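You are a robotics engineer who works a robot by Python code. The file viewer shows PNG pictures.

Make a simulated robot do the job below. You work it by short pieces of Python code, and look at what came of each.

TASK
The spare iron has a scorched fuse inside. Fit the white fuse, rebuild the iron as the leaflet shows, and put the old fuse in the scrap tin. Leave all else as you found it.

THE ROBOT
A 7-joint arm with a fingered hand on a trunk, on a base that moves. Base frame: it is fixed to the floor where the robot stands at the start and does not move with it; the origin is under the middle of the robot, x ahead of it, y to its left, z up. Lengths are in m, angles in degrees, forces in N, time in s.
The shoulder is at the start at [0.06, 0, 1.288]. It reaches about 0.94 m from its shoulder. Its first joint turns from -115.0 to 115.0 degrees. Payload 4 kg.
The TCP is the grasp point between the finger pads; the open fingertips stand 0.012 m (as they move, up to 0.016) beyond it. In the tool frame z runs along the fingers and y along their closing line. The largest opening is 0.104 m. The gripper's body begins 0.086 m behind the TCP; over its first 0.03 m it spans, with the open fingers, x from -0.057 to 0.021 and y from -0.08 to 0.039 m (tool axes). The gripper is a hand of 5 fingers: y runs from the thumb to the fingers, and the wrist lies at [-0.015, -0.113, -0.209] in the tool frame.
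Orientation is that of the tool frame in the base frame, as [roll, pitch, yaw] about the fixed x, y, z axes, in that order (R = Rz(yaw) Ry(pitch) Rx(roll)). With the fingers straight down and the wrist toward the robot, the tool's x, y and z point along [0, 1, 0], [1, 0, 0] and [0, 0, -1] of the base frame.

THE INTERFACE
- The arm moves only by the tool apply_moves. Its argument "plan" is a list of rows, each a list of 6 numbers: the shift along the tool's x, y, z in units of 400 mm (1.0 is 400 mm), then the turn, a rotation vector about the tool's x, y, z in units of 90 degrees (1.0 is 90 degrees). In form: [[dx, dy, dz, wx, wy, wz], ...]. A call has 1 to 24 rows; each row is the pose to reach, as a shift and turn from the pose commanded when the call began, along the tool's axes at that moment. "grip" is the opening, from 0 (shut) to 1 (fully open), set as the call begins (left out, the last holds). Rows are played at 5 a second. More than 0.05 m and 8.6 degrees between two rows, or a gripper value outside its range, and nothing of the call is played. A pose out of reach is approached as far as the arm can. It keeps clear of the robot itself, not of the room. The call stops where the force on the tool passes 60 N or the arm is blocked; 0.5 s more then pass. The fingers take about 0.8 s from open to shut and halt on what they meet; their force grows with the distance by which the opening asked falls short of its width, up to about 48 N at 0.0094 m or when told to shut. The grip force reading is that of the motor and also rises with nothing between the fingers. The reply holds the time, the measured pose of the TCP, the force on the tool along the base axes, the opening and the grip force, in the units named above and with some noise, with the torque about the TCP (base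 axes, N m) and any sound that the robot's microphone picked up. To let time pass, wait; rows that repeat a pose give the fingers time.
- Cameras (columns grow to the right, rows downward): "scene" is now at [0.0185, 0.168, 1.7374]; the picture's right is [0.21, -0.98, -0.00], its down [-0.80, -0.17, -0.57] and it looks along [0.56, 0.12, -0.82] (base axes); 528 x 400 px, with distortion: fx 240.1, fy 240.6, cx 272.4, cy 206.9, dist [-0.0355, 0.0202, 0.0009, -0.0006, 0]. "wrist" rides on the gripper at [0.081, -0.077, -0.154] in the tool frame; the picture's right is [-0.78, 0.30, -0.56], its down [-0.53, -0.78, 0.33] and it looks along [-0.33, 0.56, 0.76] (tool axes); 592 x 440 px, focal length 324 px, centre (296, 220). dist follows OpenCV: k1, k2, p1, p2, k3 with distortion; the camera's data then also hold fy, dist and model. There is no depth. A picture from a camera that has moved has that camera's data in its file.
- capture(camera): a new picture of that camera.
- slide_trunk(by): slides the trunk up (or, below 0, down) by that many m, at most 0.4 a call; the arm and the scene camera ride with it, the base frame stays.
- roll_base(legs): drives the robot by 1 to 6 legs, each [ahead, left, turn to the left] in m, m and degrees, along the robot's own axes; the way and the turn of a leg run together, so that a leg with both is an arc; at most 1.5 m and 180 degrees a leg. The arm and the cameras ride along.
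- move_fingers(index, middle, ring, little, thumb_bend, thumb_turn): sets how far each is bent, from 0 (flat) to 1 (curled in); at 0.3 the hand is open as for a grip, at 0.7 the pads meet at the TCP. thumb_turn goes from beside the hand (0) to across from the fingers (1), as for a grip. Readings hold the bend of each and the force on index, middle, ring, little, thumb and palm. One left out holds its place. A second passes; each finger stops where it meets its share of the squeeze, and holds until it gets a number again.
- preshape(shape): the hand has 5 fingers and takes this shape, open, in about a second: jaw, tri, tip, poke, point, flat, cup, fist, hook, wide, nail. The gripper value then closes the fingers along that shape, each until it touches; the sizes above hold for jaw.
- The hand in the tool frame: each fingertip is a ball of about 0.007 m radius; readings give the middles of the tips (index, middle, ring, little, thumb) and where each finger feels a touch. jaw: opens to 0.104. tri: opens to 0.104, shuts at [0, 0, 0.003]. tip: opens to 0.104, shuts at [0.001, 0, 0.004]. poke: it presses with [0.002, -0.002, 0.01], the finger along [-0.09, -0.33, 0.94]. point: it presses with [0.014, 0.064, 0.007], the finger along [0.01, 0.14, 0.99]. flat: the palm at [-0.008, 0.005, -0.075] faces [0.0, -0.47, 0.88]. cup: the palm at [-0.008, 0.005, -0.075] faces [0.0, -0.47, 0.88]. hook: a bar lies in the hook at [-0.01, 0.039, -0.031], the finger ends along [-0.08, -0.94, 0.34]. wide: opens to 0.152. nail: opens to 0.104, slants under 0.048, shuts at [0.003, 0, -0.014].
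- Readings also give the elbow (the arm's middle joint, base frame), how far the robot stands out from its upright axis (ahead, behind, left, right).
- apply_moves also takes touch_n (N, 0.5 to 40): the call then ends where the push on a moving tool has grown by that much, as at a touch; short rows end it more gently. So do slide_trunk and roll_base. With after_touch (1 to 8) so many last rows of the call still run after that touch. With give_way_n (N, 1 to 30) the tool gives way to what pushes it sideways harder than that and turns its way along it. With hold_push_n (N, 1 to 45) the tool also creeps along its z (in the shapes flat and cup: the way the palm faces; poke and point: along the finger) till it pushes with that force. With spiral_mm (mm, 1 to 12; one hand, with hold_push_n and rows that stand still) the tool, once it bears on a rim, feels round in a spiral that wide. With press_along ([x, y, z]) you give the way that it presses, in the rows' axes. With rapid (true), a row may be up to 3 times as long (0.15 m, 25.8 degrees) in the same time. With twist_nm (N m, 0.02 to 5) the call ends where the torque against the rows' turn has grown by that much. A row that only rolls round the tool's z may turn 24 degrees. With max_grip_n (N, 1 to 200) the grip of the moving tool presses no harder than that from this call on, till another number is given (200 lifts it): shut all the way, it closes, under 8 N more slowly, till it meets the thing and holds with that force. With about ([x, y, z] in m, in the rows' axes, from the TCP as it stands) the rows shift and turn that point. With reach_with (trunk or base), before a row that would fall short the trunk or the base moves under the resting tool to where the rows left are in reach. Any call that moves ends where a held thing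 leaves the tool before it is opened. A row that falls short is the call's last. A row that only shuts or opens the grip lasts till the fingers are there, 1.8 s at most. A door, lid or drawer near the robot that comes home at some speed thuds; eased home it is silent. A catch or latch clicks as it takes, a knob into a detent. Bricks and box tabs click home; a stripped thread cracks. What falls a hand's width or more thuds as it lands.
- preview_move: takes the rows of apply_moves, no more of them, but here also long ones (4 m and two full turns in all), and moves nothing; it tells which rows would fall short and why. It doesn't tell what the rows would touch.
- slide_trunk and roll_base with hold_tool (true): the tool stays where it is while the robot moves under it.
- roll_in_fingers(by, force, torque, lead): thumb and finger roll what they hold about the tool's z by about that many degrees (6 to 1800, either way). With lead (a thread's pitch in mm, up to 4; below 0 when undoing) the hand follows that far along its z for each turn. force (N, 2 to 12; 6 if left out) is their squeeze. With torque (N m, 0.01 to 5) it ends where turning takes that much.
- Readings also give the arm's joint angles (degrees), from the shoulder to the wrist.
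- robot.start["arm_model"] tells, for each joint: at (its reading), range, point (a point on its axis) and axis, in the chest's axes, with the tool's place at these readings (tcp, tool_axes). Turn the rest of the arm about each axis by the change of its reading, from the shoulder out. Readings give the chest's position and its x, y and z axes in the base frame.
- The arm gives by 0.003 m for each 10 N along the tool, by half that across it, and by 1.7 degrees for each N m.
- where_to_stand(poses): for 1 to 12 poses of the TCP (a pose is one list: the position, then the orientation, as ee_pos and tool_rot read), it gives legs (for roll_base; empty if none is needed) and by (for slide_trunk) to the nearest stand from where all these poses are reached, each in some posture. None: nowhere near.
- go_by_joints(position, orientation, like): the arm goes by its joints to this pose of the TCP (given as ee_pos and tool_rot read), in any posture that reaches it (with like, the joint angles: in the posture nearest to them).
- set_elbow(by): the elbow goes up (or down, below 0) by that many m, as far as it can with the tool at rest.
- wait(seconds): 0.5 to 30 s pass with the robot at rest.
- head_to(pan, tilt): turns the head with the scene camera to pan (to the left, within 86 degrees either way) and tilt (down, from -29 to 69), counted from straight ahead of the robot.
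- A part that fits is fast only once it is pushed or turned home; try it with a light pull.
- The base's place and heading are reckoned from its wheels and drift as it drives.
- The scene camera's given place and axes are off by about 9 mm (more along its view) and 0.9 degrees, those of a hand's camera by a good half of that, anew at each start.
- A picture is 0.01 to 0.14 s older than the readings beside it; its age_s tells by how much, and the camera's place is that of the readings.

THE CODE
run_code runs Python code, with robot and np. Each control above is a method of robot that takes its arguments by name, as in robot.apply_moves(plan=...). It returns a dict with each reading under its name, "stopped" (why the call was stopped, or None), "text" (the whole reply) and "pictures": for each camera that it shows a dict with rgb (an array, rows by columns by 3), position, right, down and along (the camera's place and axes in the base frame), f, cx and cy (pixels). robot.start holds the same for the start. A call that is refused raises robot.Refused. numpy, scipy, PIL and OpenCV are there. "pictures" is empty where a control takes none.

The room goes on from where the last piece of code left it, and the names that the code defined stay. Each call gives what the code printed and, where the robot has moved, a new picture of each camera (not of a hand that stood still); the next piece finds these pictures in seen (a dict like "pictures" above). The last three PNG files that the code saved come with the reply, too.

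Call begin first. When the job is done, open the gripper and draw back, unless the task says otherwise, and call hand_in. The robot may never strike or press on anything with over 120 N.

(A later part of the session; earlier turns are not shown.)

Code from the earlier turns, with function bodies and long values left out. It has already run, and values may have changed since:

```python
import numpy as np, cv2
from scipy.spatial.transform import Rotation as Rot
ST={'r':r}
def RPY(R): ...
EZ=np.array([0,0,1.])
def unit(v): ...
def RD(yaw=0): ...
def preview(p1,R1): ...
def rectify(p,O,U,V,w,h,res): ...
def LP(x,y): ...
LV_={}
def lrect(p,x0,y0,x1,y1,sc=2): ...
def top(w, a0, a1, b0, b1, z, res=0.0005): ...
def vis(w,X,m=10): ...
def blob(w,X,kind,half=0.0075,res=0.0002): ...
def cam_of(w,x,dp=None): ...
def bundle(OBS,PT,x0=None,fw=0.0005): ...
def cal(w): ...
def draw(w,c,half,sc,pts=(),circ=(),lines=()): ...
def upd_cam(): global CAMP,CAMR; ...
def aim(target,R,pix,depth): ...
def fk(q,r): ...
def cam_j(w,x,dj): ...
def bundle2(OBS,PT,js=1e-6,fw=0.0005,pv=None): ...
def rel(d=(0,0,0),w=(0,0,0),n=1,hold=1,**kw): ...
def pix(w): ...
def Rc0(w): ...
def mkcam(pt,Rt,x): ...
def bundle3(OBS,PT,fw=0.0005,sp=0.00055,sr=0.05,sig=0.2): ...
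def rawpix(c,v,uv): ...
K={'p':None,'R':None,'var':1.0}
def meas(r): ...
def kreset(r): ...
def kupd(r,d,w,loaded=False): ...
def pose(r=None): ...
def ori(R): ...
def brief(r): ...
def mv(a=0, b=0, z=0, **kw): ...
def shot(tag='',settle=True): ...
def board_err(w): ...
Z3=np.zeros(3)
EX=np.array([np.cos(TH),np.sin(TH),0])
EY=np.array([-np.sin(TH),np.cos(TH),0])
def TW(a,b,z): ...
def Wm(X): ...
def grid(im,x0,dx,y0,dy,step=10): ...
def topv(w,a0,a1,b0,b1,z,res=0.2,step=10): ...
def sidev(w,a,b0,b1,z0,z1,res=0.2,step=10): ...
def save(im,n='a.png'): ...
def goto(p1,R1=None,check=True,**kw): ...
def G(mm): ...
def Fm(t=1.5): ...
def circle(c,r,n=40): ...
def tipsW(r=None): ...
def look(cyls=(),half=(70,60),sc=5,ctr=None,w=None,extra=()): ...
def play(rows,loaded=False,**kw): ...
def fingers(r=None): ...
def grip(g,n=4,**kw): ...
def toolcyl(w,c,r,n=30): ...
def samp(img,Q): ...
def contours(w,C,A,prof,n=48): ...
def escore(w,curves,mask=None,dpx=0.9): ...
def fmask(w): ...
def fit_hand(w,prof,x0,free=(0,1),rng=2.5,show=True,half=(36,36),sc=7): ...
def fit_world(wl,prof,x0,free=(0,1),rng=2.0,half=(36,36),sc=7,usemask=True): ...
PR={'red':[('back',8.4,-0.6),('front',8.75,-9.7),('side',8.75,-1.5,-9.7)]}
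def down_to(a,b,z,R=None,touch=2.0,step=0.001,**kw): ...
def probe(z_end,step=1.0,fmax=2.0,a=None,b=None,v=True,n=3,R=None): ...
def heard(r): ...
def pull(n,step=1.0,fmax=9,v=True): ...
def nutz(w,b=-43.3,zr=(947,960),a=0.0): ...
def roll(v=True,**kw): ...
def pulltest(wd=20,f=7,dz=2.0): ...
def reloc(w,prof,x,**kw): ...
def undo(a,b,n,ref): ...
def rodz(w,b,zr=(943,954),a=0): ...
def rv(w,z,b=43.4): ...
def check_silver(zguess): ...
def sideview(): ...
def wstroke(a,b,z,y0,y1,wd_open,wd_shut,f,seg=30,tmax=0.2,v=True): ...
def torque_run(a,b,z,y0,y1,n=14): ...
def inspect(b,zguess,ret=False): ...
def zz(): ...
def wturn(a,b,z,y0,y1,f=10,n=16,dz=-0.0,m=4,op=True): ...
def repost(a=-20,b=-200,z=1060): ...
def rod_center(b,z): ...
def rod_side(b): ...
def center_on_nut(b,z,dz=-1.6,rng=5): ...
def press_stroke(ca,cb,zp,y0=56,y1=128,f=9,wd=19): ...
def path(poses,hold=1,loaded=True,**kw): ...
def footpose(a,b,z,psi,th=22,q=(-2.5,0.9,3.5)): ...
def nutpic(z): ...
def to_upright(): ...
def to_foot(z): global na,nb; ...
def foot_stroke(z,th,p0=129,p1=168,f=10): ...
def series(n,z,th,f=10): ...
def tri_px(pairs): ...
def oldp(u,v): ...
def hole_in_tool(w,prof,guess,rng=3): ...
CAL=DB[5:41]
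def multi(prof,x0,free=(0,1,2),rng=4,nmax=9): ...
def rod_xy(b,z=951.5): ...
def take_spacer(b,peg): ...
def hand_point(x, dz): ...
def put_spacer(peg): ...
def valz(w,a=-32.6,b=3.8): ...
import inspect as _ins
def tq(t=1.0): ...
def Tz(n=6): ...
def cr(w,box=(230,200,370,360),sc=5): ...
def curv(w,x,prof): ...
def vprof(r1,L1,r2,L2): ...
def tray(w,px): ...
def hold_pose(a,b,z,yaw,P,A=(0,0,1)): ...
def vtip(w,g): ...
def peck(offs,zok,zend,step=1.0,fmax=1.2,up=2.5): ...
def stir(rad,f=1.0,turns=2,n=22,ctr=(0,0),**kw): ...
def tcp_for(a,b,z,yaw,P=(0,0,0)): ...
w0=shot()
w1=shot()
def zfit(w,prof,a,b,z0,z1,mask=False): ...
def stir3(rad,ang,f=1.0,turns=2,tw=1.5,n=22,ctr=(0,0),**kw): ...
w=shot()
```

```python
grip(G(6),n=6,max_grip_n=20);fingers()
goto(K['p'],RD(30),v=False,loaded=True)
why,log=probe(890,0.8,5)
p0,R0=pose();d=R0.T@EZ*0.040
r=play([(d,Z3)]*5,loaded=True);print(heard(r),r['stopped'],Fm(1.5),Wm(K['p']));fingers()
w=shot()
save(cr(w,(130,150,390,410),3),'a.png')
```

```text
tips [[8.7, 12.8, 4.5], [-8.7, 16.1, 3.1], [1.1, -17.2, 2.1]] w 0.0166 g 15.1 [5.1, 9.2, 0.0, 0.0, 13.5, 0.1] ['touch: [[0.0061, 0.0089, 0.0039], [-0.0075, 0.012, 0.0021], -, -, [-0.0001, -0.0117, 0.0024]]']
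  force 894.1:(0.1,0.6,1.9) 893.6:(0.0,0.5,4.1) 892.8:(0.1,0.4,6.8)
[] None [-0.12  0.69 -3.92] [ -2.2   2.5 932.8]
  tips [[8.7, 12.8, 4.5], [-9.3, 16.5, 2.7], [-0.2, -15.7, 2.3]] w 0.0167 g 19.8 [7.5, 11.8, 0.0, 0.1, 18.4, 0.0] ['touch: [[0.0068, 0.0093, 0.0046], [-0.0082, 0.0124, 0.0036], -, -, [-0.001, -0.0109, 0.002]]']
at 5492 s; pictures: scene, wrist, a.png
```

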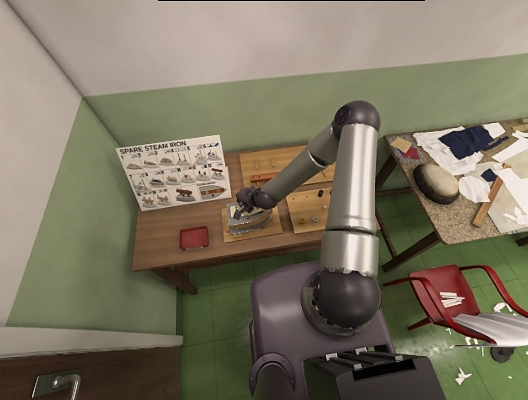

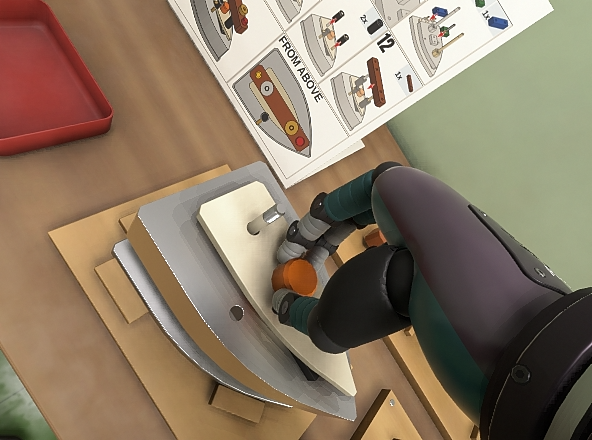

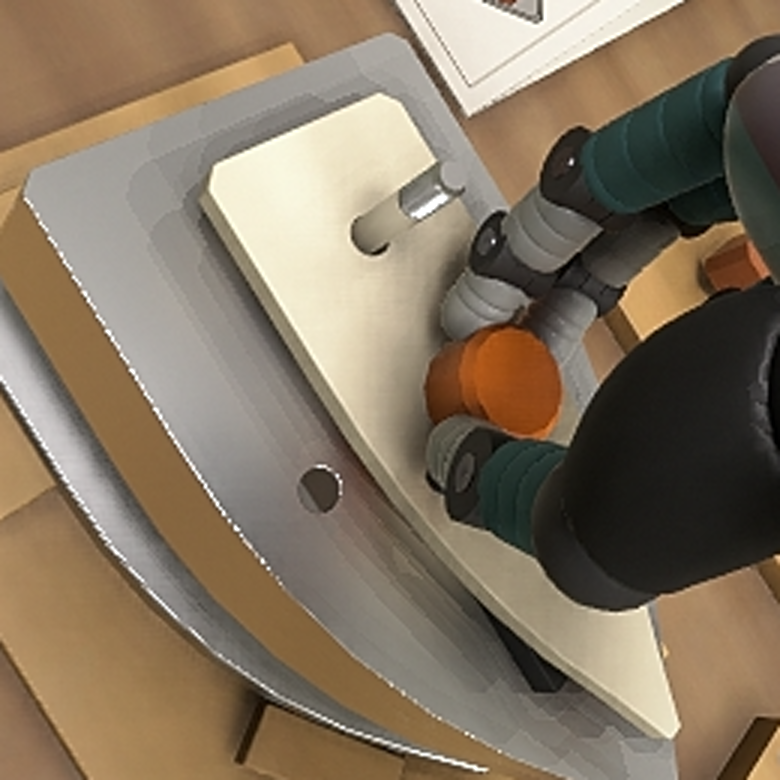

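```python
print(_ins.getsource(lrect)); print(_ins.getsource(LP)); print(len(LV_),type(LV_[0]))
import cv2
ims=[]
for q in LV_:
    ww=q if isinstance(q,dict) else q[0]
    ims.append(cv2.resize(ww['rgb'],None,fx=0.5,fy=0.5,interpolation=cv2.INTER_AREA))
while len(ims)%4: ims.append(np.zeros_like(ims[0]))
save(np.vstack([np.hstack(ims[i:i+4]) for i in range(0,len(ims),4)]),'a.png')
```

```text
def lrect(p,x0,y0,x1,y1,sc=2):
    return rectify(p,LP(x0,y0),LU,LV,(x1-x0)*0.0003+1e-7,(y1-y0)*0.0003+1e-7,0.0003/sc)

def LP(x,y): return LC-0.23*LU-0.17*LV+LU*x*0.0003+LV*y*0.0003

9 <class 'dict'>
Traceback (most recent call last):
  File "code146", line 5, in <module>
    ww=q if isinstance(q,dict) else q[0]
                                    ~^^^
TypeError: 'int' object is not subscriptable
at 5492 s; pictures: none, as the robot has not moved
```

```python
print(list(LV_.keys()))
ims=[]
for k,ww in LV_.items():
    im=lrect(ww,0,0,1530,1130,sc=0.33);im=np.ascontiguousarray(im);cv2.putText(im,str(k),(5,25),0,0.9,(255,0,0),2);ims.append(im)
while len(ims)%3: ims.append(np.zeros_like(ims[0]))
save(np.vstack([np.hstack(ims[i:i+3]) for i in range(0,len(ims),3)]),'a.png')
```

```text
[3, 2, 1, 0, 4, 5, 6, 9, 8]
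at 5492 s; pictures: a.png
```

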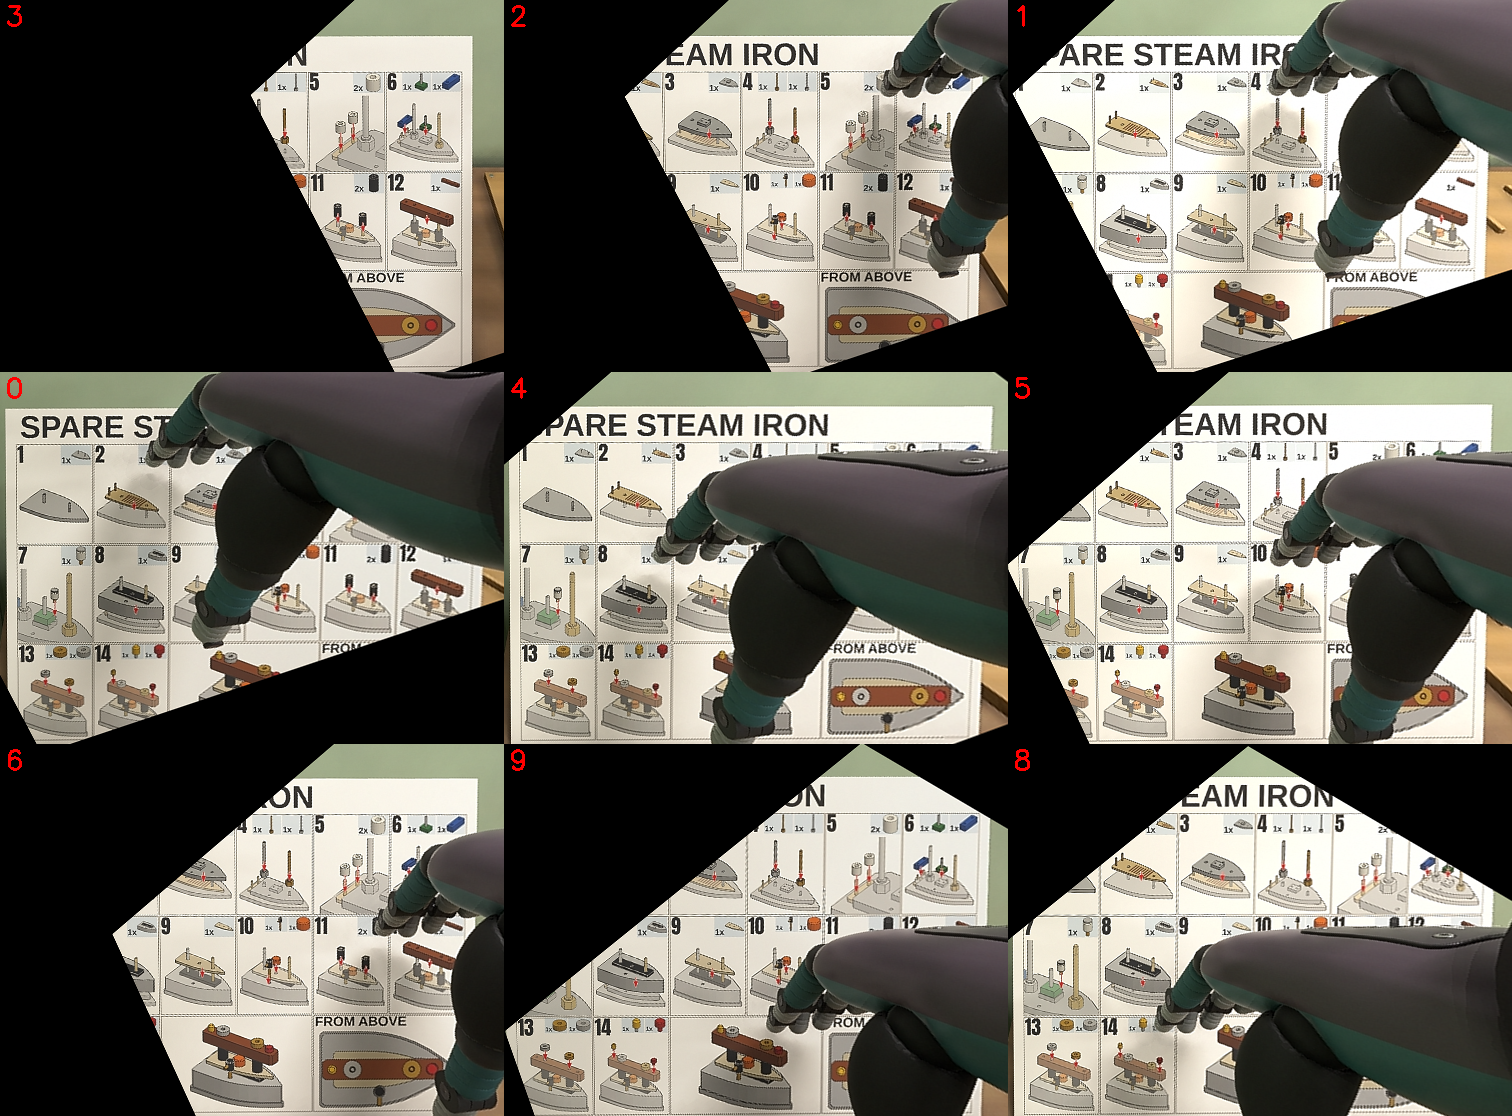

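```python
a1=lrect(LV_[3],1165,215,1400,520,sc=3)
a2=lrect(LV_[2],490,215,725,520,sc=3)
a3=lrect(LV_[0],40,520,275,825,sc=3)
a4=lrect(LV_[2],720,215,955,520,sc=3)
save(np.hstack([a1,a3]),'a.png');save(np.hstack([a2,a4]),'b.png')
```

```text
at 5492 s; pictures: a.png, b.png
```

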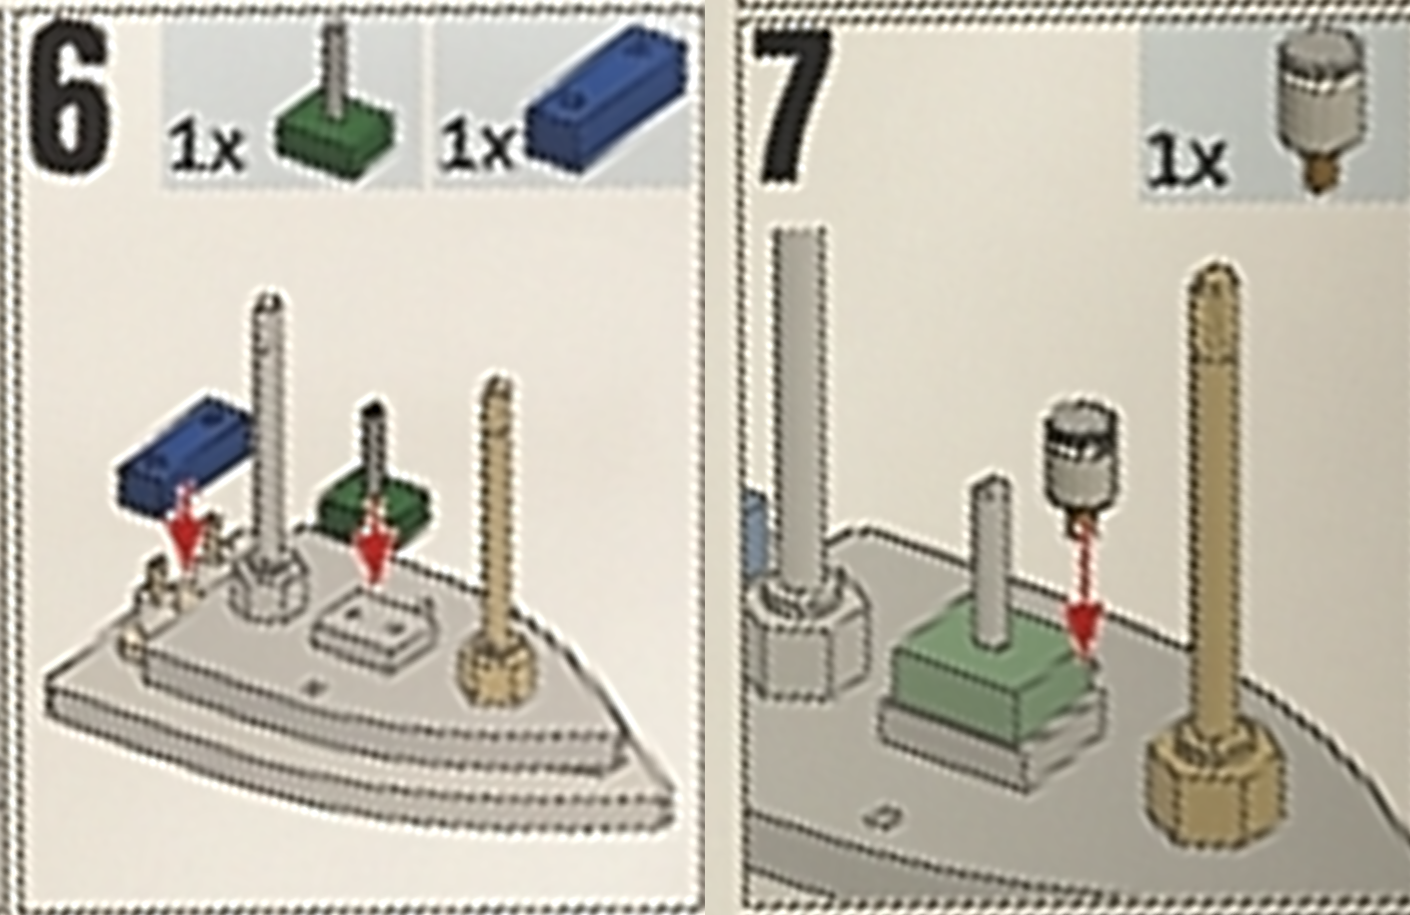

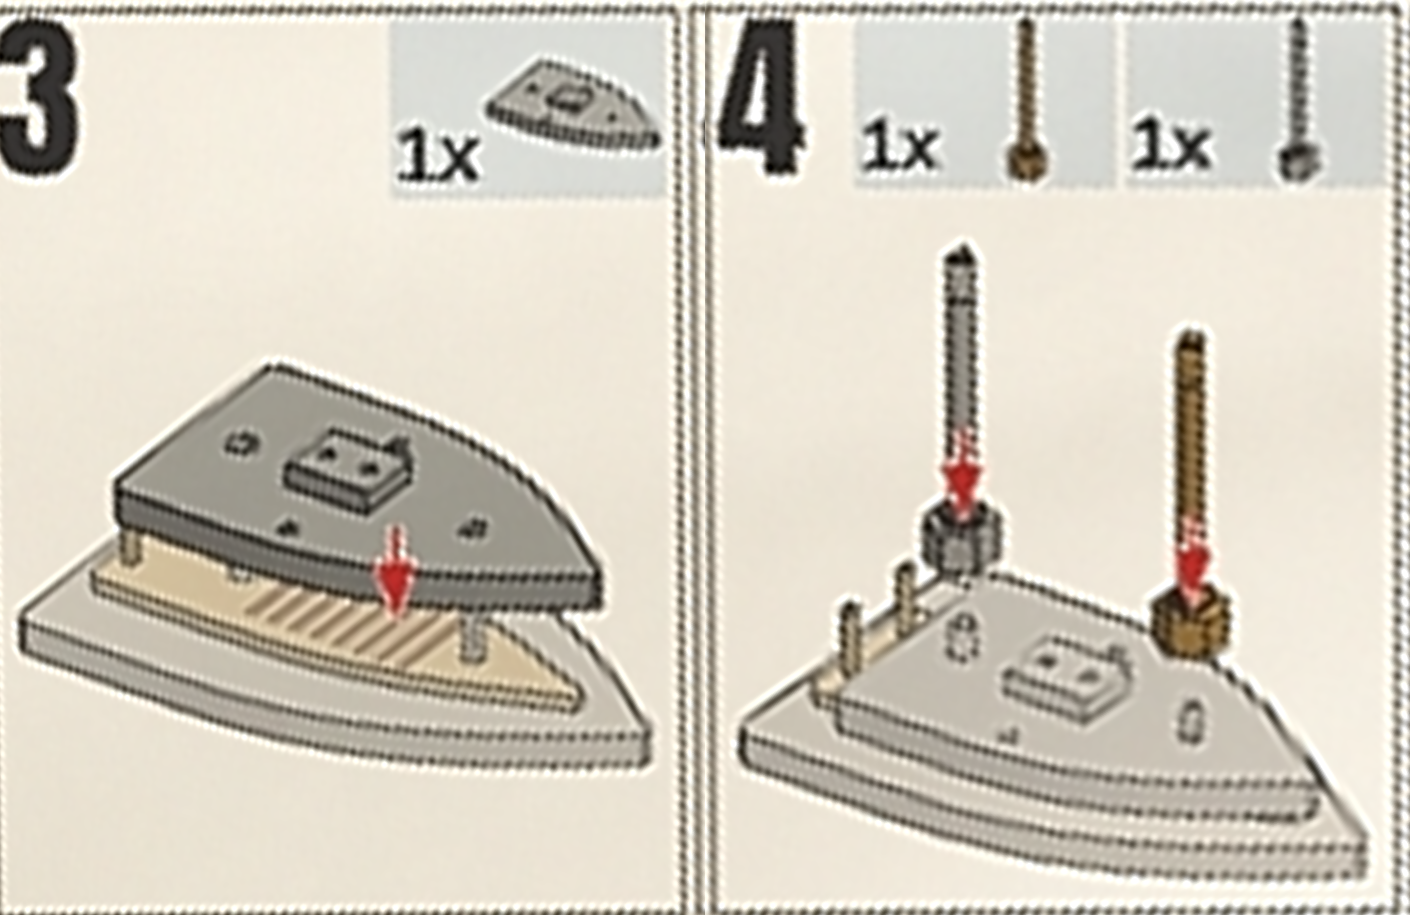

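```python
acc=None;cnt=None
for w_ in CAL:
    im=rectify(w_,TW(420,380,812.6),-EY,-EX,1.0+1e-8,0.56+1e-8,0.0008).astype(float)
    m=im.sum(2)>0
    acc=[im] if acc is None else acc+[im]
A=np.array(acc);A[A.sum(3)==0]=np.nan
import warnings
with warnings.catch_warnings():
    warnings.simplefilter('ignore');M=np.nan_to_num(np.nanmedian(A,0)).astype(np.uint8)
save(grid(M,380,-0.8,420,-0.8,50),'a.png')
for tgt in ((320,-370,870),(300,-330,870),(90,260,860)):
    for tl in (0,30,-30):
        R=RD(0)@Rot.from_rotvec([0,tl,0],degrees=True).as_matrix()
        print(tgt,tl,preview(TW(*tgt),R)[:110])
```

```text
(320, -370, 870) 0 would fall short: row 13 (row 13: joint 4 at its end (1 is at the shoulder); short by 0.039 m and 2.0 degrees;
(320, -370, 870) 30 would fall short: row 11, 12, 13 (row 11: joint 4 at its end (1 is at the shoulder); short by 0.015 m and 1.0 
(320, -370, 870) -30 would fall short: row 13 (row 13: joint 4 at its end (1 is at the shoulder); short by 0.017 m and 1.0 degrees;
(300, -330, 870) 0 every row is in reach
fingertips at the last pose, as now bent (base frame): [[0.953, -0.121, 0.867], [0.952, 
(300, -330, 870) 30 would fall short: row 11, 12 (row 11: joint 4 at its end (1 is at the shoulder); short by 0.017 m and 2.0 degr
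(300, -330, 870) -30 every row is in reach
fingertips at the last pose, as now bent (base frame): [[0.952, -0.124, 0.863], [0.951, 
(90, 260, 860) 0 every row is in reach
fingertips at the last pose, as now bent (base frame): [[0.891, 0.502, 0.854], [0.889, 0
(90, 260, 860) 30 every row is in reach
fingertips at the last pose, as now bent (base frame): [[0.891, 0.503, 0.859], [0.89, 0.
(90, 260, 860) -30 would fall short: row 8 (row 8: the arm is stretched; short by 0.02 m and 3.0 degrees; the last pose is in rea
at 5492 s; pictures: scene, wrist, a.png
```

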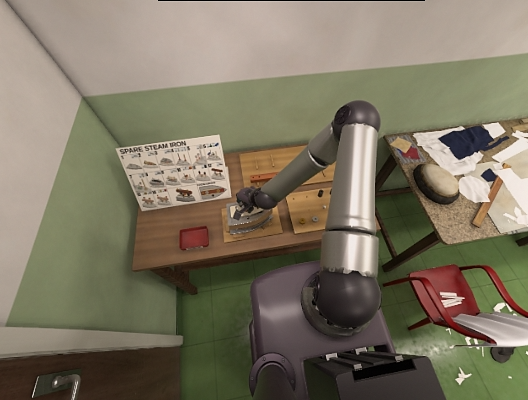

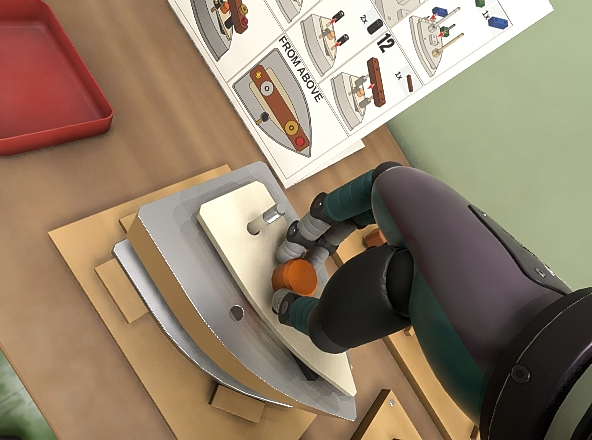

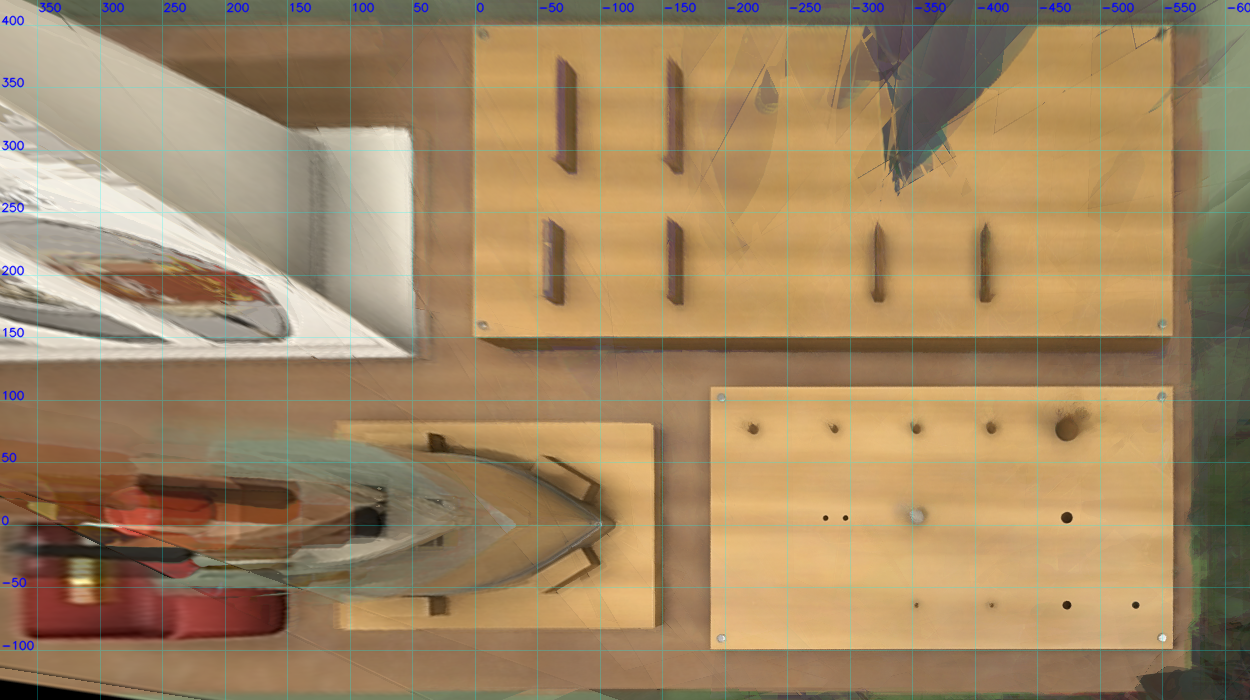

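```python
F,h=pull(12,5,6.5)
w1=shot()
if -F[2]<6.5 and not h:
    F,h=pull(12,5,6.5)
w2=shot();fingers()
save(np.hstack([w1['rgb'],w2['rgb']]),'a.png')
save(topv(w2,-140,160,60,380,800,0.4,step=20),'b.png')
```

```text
pull 937.8:(-0.0,0.8,-3.9)w16.7 942.8:(-0.0,0.7,-3.9)w16.7 947.8:(-0.1,0.3,-3.6)w16.2 952.8:(0.2,0.7,-3.6)w16.2 957.8:(0.2,0.3,-3.7)w16.2 962.8:(0.3,0.2,-3.7)w16.2 967.8:(0.6,0.6,-4.0)w16.2 972.8:(0.1,0.6,-3.6)w16.2 977.8:(-0.1,0.4,-3.8)w15.7 982.8:(-0.1,0.6,-4.1)w15.7 987.8:(-0.5,0.6,-4.1)w15.7 992.8:(0.1,-0.1,-3.7)w15.2
  pull 997.8:(0.3,-0.4,-3.6)w15.2 1002.8:(-0.2,0.2,-3.8)w15.2 1007.8:(0.3,0.1,-3.8)w15.2 1012.8:(-0.0,0.0,-3.7)w15.2 1017.8:(-0.0,-0.2,-3.5)w15.2 1022.8:(-0.1,-0.1,-3.6)w15.3 1027.8:(-0.5,0.3,-4.0)w15.1 1032.8:(0.3,-0.2,-3.7)w15.3 1037.8:(0.3,0.2,-3.6)w15.6 1042.8:(0.2,0.4,-3.4)w15.6 1047.8:(-0.1,-0.1,-3.8)w15.6 1052.8:(0.4,-0.3,-3.7)w15.6
  tips [[8.8, 11.3, 4.0], [-9.2, 15.4, 4.0], [-0.7, -15.4, 3.1]] w 0.0156 g 20.5 [7.2, 11.8, 0.1, 0.0, 17.4, 0.1] ['touch: [[0.0062, 0.008, 0.0028], [-0.0086, 0.0118, 0.0035], -, -, [-0.0011, -0.0104, 0.0028]]']
at 5525 s; pictures: scene, wrist, a.png, b.png
```

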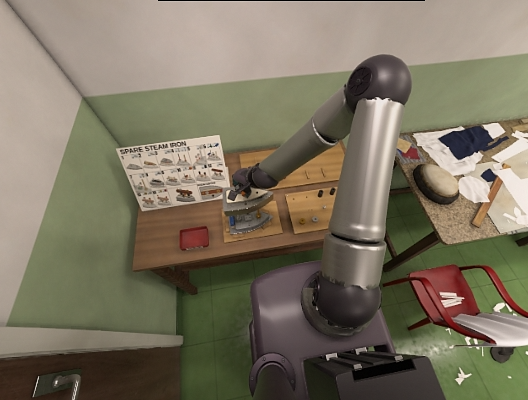

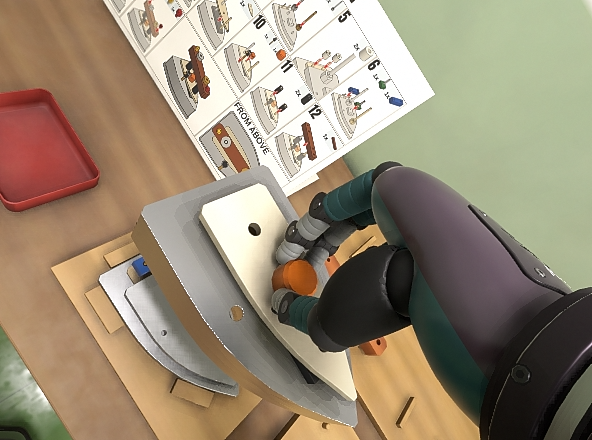

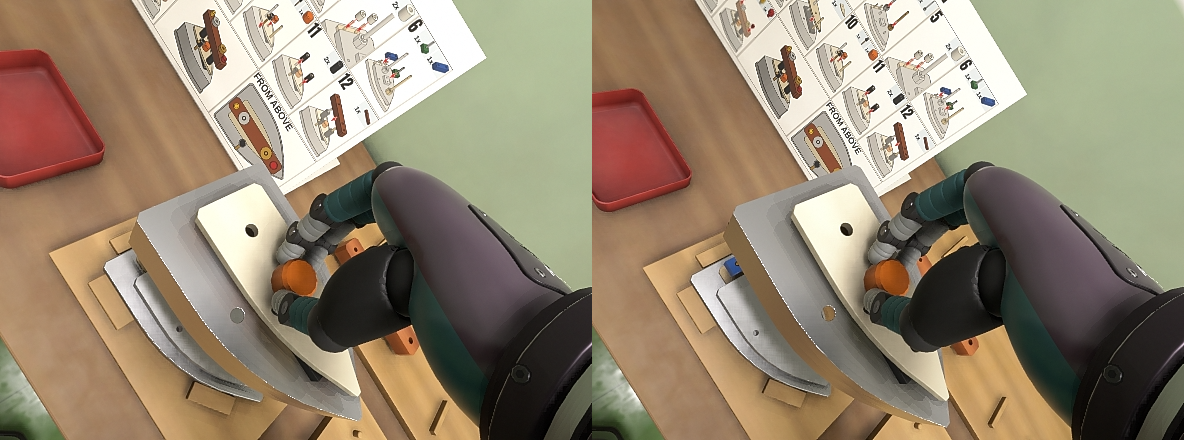

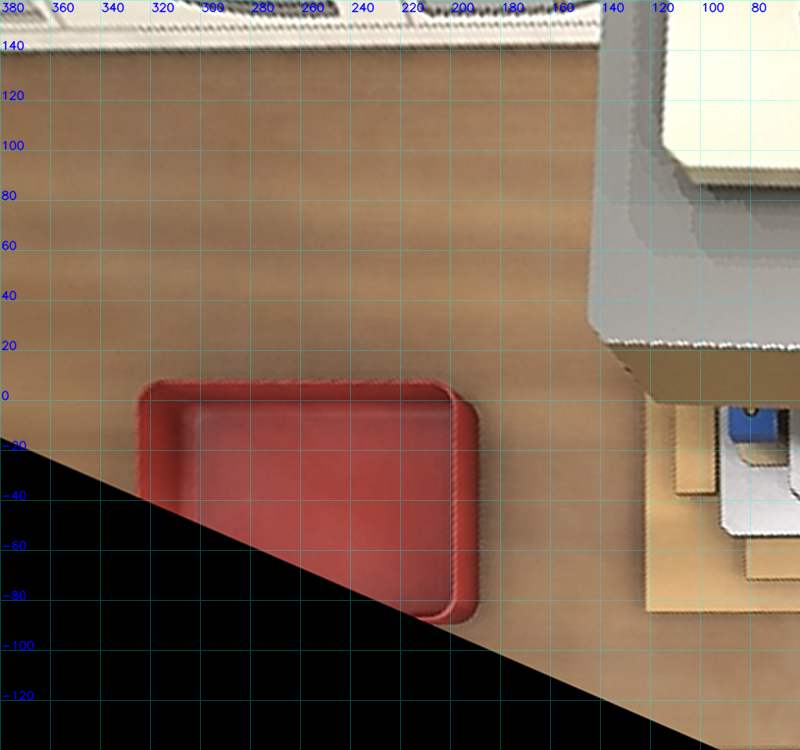

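```python
def tiltR(yaw,ty=0,tx=0): return RD(yaw)@Rot.from_rotvec([tx,ty,0],degrees=True).as_matrix()
def reach(poses):
    r=robot.where_to_stand(poses=[[float(x) for x in np.r_[p,RPY(R)]] for p,R in poses]);return r['text'][:160] if isinstance(r,dict) else r
for yaw in (30,0,-30):
    for z in (1050,875):
        print(yaw,z,preview(TW(310,-275,z),RD(yaw))[:120].replace('\n',' '))
for yaw in (0,-20):
    for ty in (30,-30):
        R=tiltR(yaw,ty);print('tilt',yaw,ty,'ring dz',(R@np.array([-30,0,0]))[2].round(1),preview(TW(310,-275,875),R)[:120].replace('\n',' '))
print(ST['r']['joint angles'],ST['r']['chest position'])
print([ (j['range']) for j in robot.start['arm_model']['joints']] if 'joints' in robot.start['arm_model'] else robot.start['arm_model'])
```

```text
30 1050 every row is in reach fingertips at the last pose, as now bent (base frame): [[0.97, -0.063, 1.046], [0.979, -0.08, 1.04
30 875 would fall short: row 12 (row 12: joint 4 at its end (1 is at the shoulder); short by 0.032 m and 0.0 degrees; the last 
0 1050 every row is in reach fingertips at the last pose, as now bent (base frame): [[0.975, -0.07, 1.046], [0.974, -0.088, 1.0
0 875 every row is in reach fingertips at the last pose, as now bent (base frame): [[0.975, -0.07, 0.871], [0.975, -0.089, 0.8
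-30 1050 every row is in reach fingertips at the last pose, as now bent (base frame): [[0.976, -0.077, 1.046], [0.966, -0.093, 1.
-30 875 every row is in reach fingertips at the last pose, as now bent (base frame): [[0.976, -0.078, 0.871], [0.967, -0.094, 0.
tilt 0 30 ring dz -15.0 would fall short: row 12 (row 12: joint 4 at its end (1 is at the shoulder); short by 0.039 m and 4.0 degrees; the last 
tilt 0 -30 ring dz 15.0 every row is in reach fingertips at the last pose, as now bent (base frame): [[0.974, -0.073, 0.867], [0.975, -0.089, 0.
tilt -20 30 ring dz -15.0 every row is in reach fingertips at the last pose, as now bent (base frame): [[0.977, -0.075, 0.876], [0.971, -0.09, 0.8
tilt -20 -30 ring dz 15.0 would fall short: row 12 (row 12: joint 4 at its end (1 is at the shoulder); short by 0.027 m and 3.0 degrees; the last 
[16.1, 53.0, 37.3, 116.9, 31.4, -20.5, -64.4] [0.2057, 0.2315, 1.3452]
{'at': [90.71, 49.96, 44.32, 119.93, 15.18, 1.43, -79.03], 'range': [[-112.0, 112.0], [-18.0, 155.0], [-147.0, 147.0], [2.0, 152.0], [-164.0, 164.0], [-115.0, 115.0], [-172.0, 172.0]], 'point': [[0.0594, 0.0009, -0.0999], [0.0593, 0.001, 0.0001], [0.0583, -0.0794, 0.0678], [0.0559, -0.2668, 0.2255], [0.1237, -0.2696, 0.1364], [0.2679, -0.2756, -0.0528], [0.31, -0.2756, -0.1087]], 'axis': [[0.0005, -0.0007, -1.0], [0.9999, -0.0124, 0.0005], [-0.0099, -0.765, 0.6439], [0.7207, 0.441, 0.5349], [0.6057, -0.0251, -0.7953], [0.7838, 0.1907, 0.591], [0.6021, -0.0006, -0.7984]], 'slides': [False, False, False, False, False, False, False], 'tcp': [0.3814, -0.2607, -0.262], 'tool_axes': [[0.0, 1.0, -0.0007], [1.0, 0.0, 0.0003], [0.0003, -0.0007, -1.0]]}
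at 5525 s; pictures: scene, wrist
```

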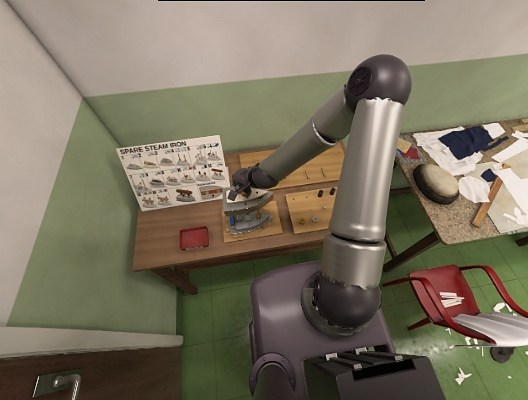

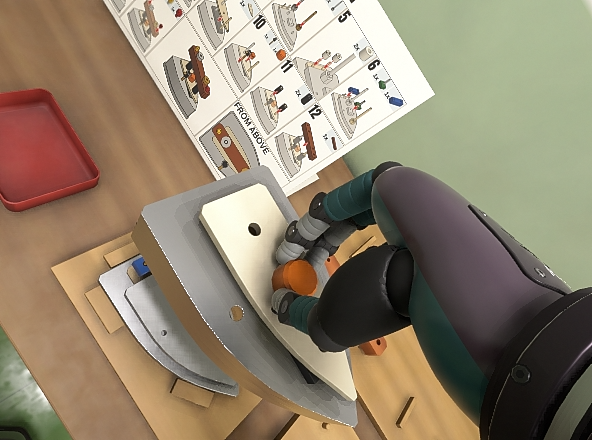

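```python
r=robot.slide_trunk(by=-0.13,hold_tool=True);kreset(r);brief(r);print(r['chest position'],r['elbow'])
print(preview(TW(310,-280,870),RD(30))[:200])
print(preview(TW(310,-280,870),tiltR(-10,30))[:200])
```

```text
stop None | cmd [  -1.5    3.5 1052. ] meas [  -1.5    3.5 1052. ] [29.93 -0.15  0.01] | F [ 0.   0.2 -4.3] T [0.02, 0.04, -0.03] | w 0.0157 g 19.8 [7.9, 13.5, 0.1, 0.1, 18.2, 0.0] ['touch: [[0.0059, 0.0072, 0.0036], [-0.0071, 0.0129, 0.0027], -, -, [-0.0023, -0.0121, 0.0026]]']
[0.206, 0.2324, 1.2134] [0.4023, 0.1868, 1.5341]
every row is in reach
fingertips at the last pose, as now bent (base frame): [[0.969, -0.07, 0.869], [0.978, -0.085, 0.869], [0.963, -0.106, 0.938], [0.965, -0.118, 0.943], [0.945, -0.087, 0.87]]
every row is in reach
fingertips at the last pose, as now bent (base frame): [[0.974, -0.078, 0.873], [0.972, -0.093, 0.865], [0.934, -0.129, 0.916], [0.928, -0.141, 0.915], [0.945, -0.075, 0.869]]
at 5528 s; pictures: scene, wrist
```

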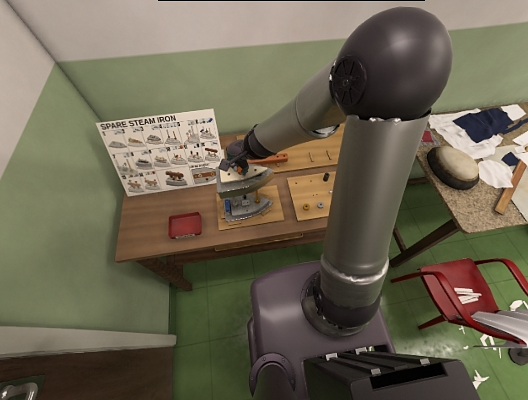

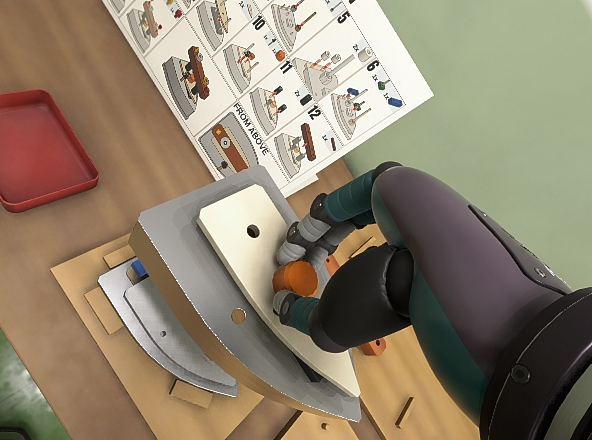

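```python
goto(TW(40,-280,1050),RD(30),step=0.008,v=False,loaded=True)
goto(TW(312,-282,1000),RD(30),step=0.008,v=False,loaded=True)
goto(TW(312,-282,915),RD(30),step=0.006,v=False,loaded=True)
w=shot();print(Fm(1));fingers()
save(topv(w,220,400,-420,-140,840,0.3,step=20),'a.png')
```

```text
[ 0.15  0.39 -3.49]
  tips [[9.5, 12.1, 3.1], [-8.8, 15.4, 3.7], [0.3, -16.2, 3.0]] w 0.0157 g 20.1 [6.1, 13.2, 0.0, 0.1, 18.0, 0.1] ['touch: [[0.0078, 0.0074, 0.0023], [-0.008, 0.0108, 0.0032], -, -, [-0.0012, -0.0121, 0.0032]]']
at 5551 s; pictures: scene, wrist, a.png
```

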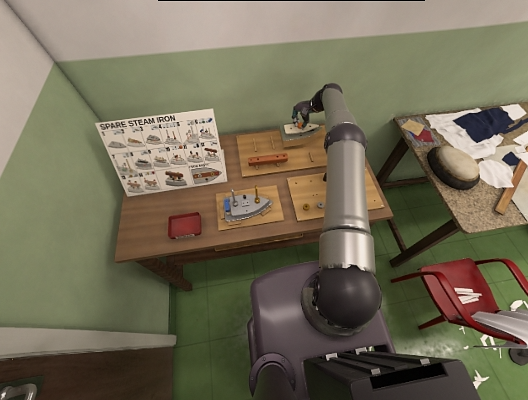

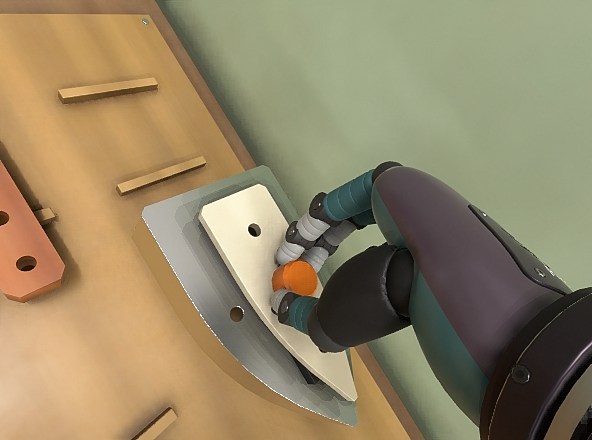

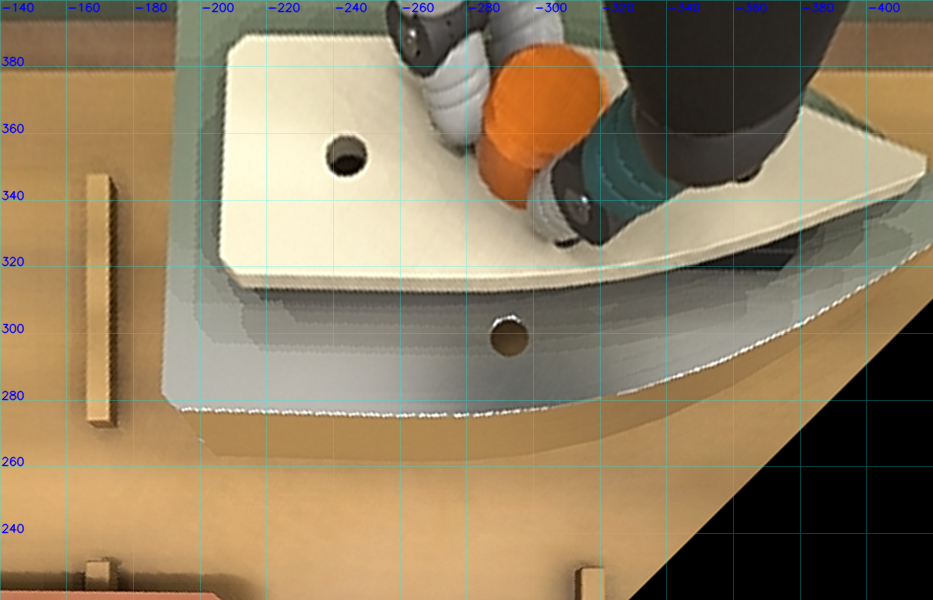

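```python
goto(TW(312,-282,897),RD(30),step=0.004,v=False,loaded=True)
why,log=probe(870,1.5,0.8)
w=shot()
ZD=Wm(K['p'])[2]
mv(z=0.5,v=False,loaded=True);grip(G(38),n=8);mv(z=40,step=0.006,v=False)
goto(TW(312,-282,960),RD(0),v=False);wa=shot()
goto(TW(312,-350,960),RD(-10),v=False);wb=shot()
yd,im=fit_world([wa,wb],PR['dial'],(313,-281,ZD+2),free=(0,1,2),rng=4,half=(24,24),sc=8,usemask=True);print(yd)
save(im,'a.png')
save(topv(wb,240,390,-420,-180,yd[2]-16.5,0.25,step=10),'b.png')
```

```text
[track reset] [ 0.0097 -0.7261  4.1337]
  force 895.5:(0.1,-0.2,-3.7) 894.0:(0.1,-0.2,-3.8) 892.5:(0.2,-0.1,-3.6) 891.0:(-0.3,0.3,-3.1) 889.5:(0.0,0.1,-3.5) 888.0:(-0.3,0.1,-3.5) 886.5:(-0.4,0.3,-3.1) 885.0:(0.1,-0.1,-3.5) 883.5:(0.1,-0.4,-2.0) 882.0:(0.1,0.4,-1.1) 880.5:(0.3,0.8,-0.2) 879.0:(0.1,0.3,2.5)
[ 313.28 -285.54  890.02]
at 5581 s; pictures: scene, wrist, a.png, b.png
```

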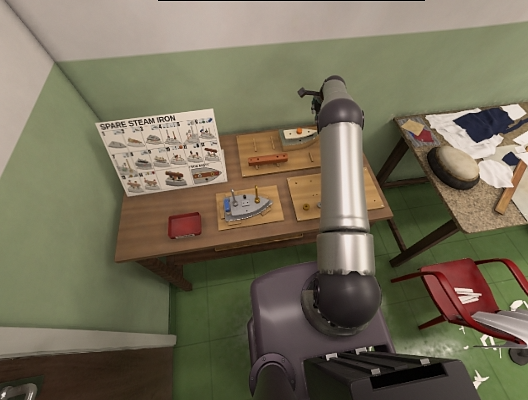

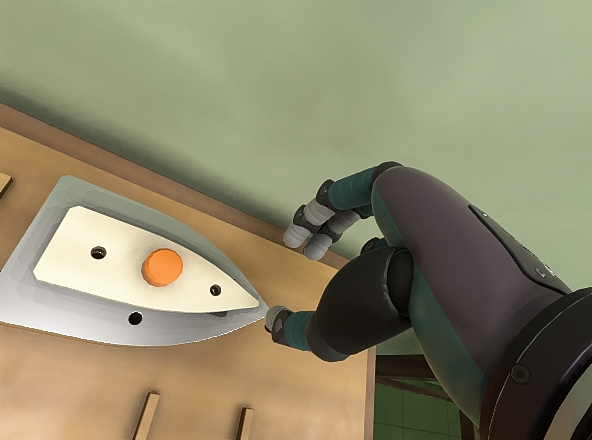

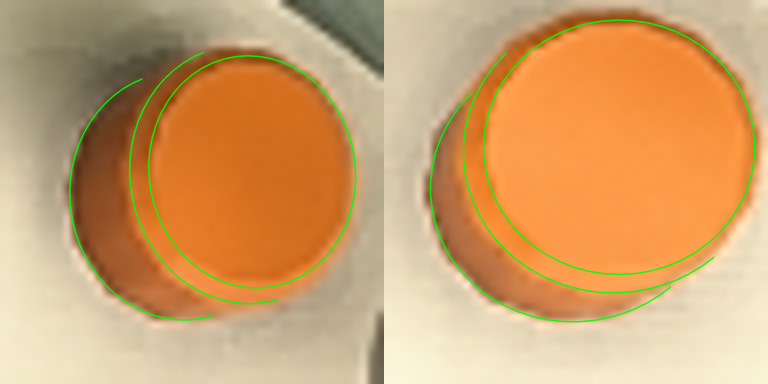

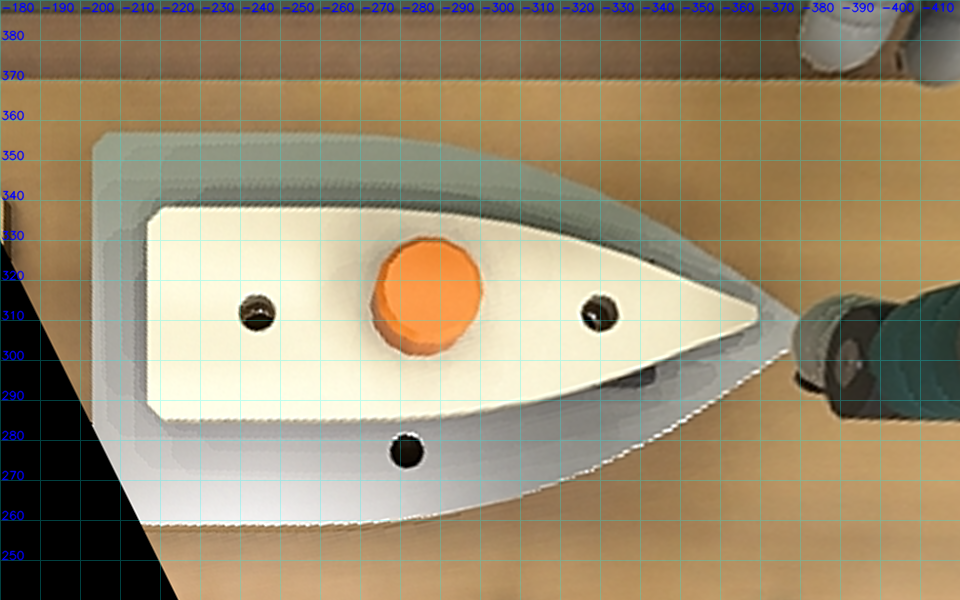

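```python
goto(TW(290,-282,960),RD(0),v=False)
ST['r']=robot.preshape(shape='tip')
grip(G(20),n=6,max_grip_n=12)
print(ST['r']['bend'],np.array(ST['r']['fingertips'])*1000)
for bd in (0.8,0.7,0.6,0.5,0.4):
    r=robot.move_fingers(ring=bd);ST['r']=r
    print(bd,r['bend'],(np.array(r['fingertips'])*1000).round(1).tolist(),r.get('shape'))
r=robot.move_fingers(ring=0.62);ST['r']=r
w=shot()
```

```text
[0.62, 0.93, 0.95, 0.96, 0.63, 1.0] [[  0.3  15.4   3.9]
 [ -8.3  -3.7 -46.3]
 [-24.8  -7.  -54.4]
 [-36.   -7.6 -62. ]
 [  0.  -18.2   2.8]]
0.8 [0.62, 0.93, 0.9, 0.96, 0.63, 1.0] [[0.3, 15.4, 3.9], [-8.3, -3.7, -46.3], [-24.2, -10.3, -45.0], [-35.9, -9.3, -61.5], [0.0, -18.2, 2.8]] fingers
0.7 [0.62, 0.93, 0.83, 0.96, 0.63, 1.0] [[0.3, 15.4, 3.9], [-8.3, -3.7, -46.3], [-25.3, -7.8, -30.1], [-35.9, -9.3, -61.5], [0.0, -18.2, 2.8]] fingers
0.6 [0.62, 0.93, 0.74, 0.96, 0.63, 1.0] [[0.3, 15.4, 3.9], [-7.8, -3.1, -47.4], [-26.1, 7.6, -14.5], [-35.9, -9.3, -61.5], [0.0, -18.2, 2.8]] fingers
0.5 [0.62, 0.93, 0.57, 0.96, 0.63, 1.0] [[0.3, 15.4, 3.9], [-7.8, -3.1, -47.4], [-27.1, 25.5, -4.3], [-35.9, -9.3, -61.5], [0.0, -18.2, 2.8]] fingers
0.4 [0.62, 0.93, 0.41, 0.96, 0.63, 1.0] [[0.3, 15.4, 3.9], [-7.8, -3.1, -47.4], [-28.0, 46.4, -0.9], [-35.9, -9.3, -61.5], [0.0, -18.2, 2.8]] fingers
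at 5596 s; pictures: scene, wrist
```

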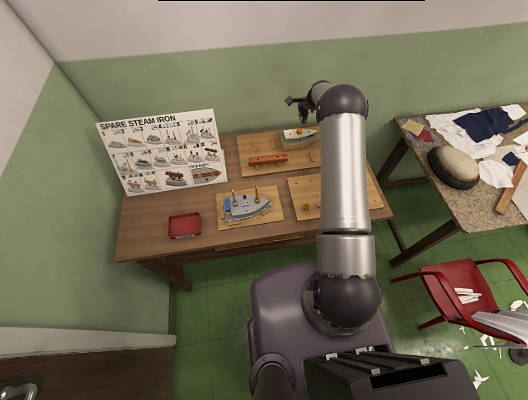

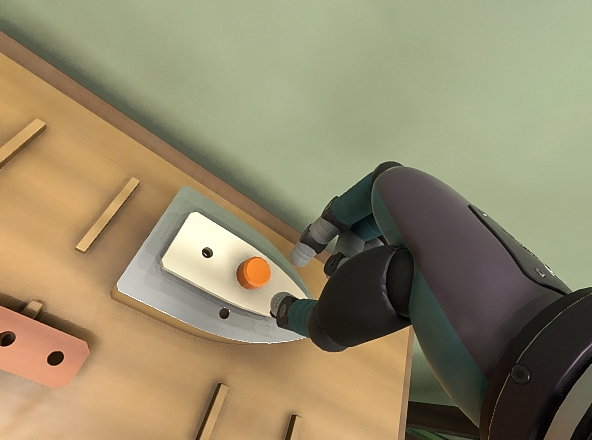

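```python
def ft(r=None):
    r=r or ST['r'];print('  ',r['bend'],(np.array(r['fingertips'])*1000).round(1).tolist(),r.get('shape'),r['finger forces'])
r=robot.wait(seconds=2);ft(r)
for bd in (0.55,0.5,0.45):
    robot.move_fingers(ring=bd);r=robot.wait(seconds=1.5);ft(r)
ST['r']=robot.preshape(shape='jaw');ft()
grip(G(24),n=6);ft()
r=robot.move_fingers(middle=1.0);r=robot.wait(seconds=1.5);ft(r)
r=robot.move_fingers(ring=0.7);r=robot.wait(seconds=1.5);ft(r)
r=robot.move_fingers(index=0.7,thumb_bend=0.7);r=robot.wait(seconds=1.5);ft(r)
ST['r']=r
```

```text
[0.62, 0.93, 0.62, 0.96, 0.63, 1.0] [[0.3, 15.4, 3.9], [-7.8, -3.1, -47.4], [-27.2, 18.1, -0.3], [-35.9, -9.3, -61.5], [0.0, -18.2, 2.8]] fingers [0.0, 0.0, 0.1, 0.0, 0.1, 0.0]
   [0.62, 0.93, 0.55, 0.96, 0.63, 1.0] [[0.3, 15.4, 3.9], [-7.8, -3.1, -47.4], [-26.9, 27.6, 0.0], [-35.9, -9.3, -61.5], [0.0, -18.2, 2.8]] fingers [0.1, 0.1, 0.1, 0.0, 0.1, 0.1]
   [0.62, 0.93, 0.5, 0.96, 0.63, 1.0] [[0.3, 15.4, 3.9], [-7.8, -3.1, -47.4], [-27.1, 32.8, -0.2], [-35.9, -9.3, -61.5], [0.0, -18.2, 2.8]] fingers [0.0, 0.1, 0.1, 0.0, 0.0, 0.0]
   [0.62, 0.93, 0.45, 0.96, 0.63, 1.0] [[0.3, 15.4, 3.9], [-7.8, -3.1, -47.4], [-26.6, 40.1, 0.7], [-35.9, -9.3, -61.5], [0.0, -18.2, 2.8]] fingers [0.0, 0.1, 0.0, 0.1, 0.0, 0.0]
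   [0.32, 0.32, 0.32, 0.4, 0.34, 0.98] [[5.7, 57.4, 3.4], [-11.3, 56.0, 4.6], [-28.1, 56.1, -0.3], [-44.0, 50.1, -16.1], [-0.7, -58.4, 1.7]] jaw [0.1, 0.1, 0.0, 0.0, 0.0, 0.0]
   [0.61, 0.61, 0.61, 0.61, 0.61, 1.0] [[5.5, 18.9, 4.1], [-10.5, 18.5, 4.3], [-27.1, 19.9, 0.3], [-43.2, 21.9, -12.7], [0.1, -20.2, 3.0]] jaw [0.0, 0.0, 0.1, 0.1, 0.0, 0.1]
   [0.61, 0.86, 0.61, 0.61, 0.6, 1.0] [[5.5, 18.9, 4.1], [-10.8, -20.3, -27.3], [-27.1, 19.9, 0.3], [-43.2, 21.9, -12.7], [1.0, -20.4, 3.3]] fingers [0.0, 0.0, 0.0, 0.0, 0.1, 0.1]
   [0.61, 0.95, 0.7, 0.61, 0.62, 1.0] [[5.5, 18.9, 4.1], [-10.6, -15.3, -48.9], [-26.6, 7.6, -0.1], [-43.2, 21.9, -12.7], [0.1, -19.8, 2.6]] fingers [0.1, 0.0, 0.0, 0.0, 0.1, 0.0]
   [0.7, 1.0, 0.7, 0.61, 0.69, 1.0] [[6.8, 7.2, 4.0], [-9.8, -7.0, -57.8], [-26.6, 7.6, -0.1], [-43.2, 21.9, -12.7], [1.1, -7.6, 2.7]] fingers [0.0, 0.1, 0.1, 0.0, 0.1, 0.0]
at 5617 s; pictures: scene, wrist
```

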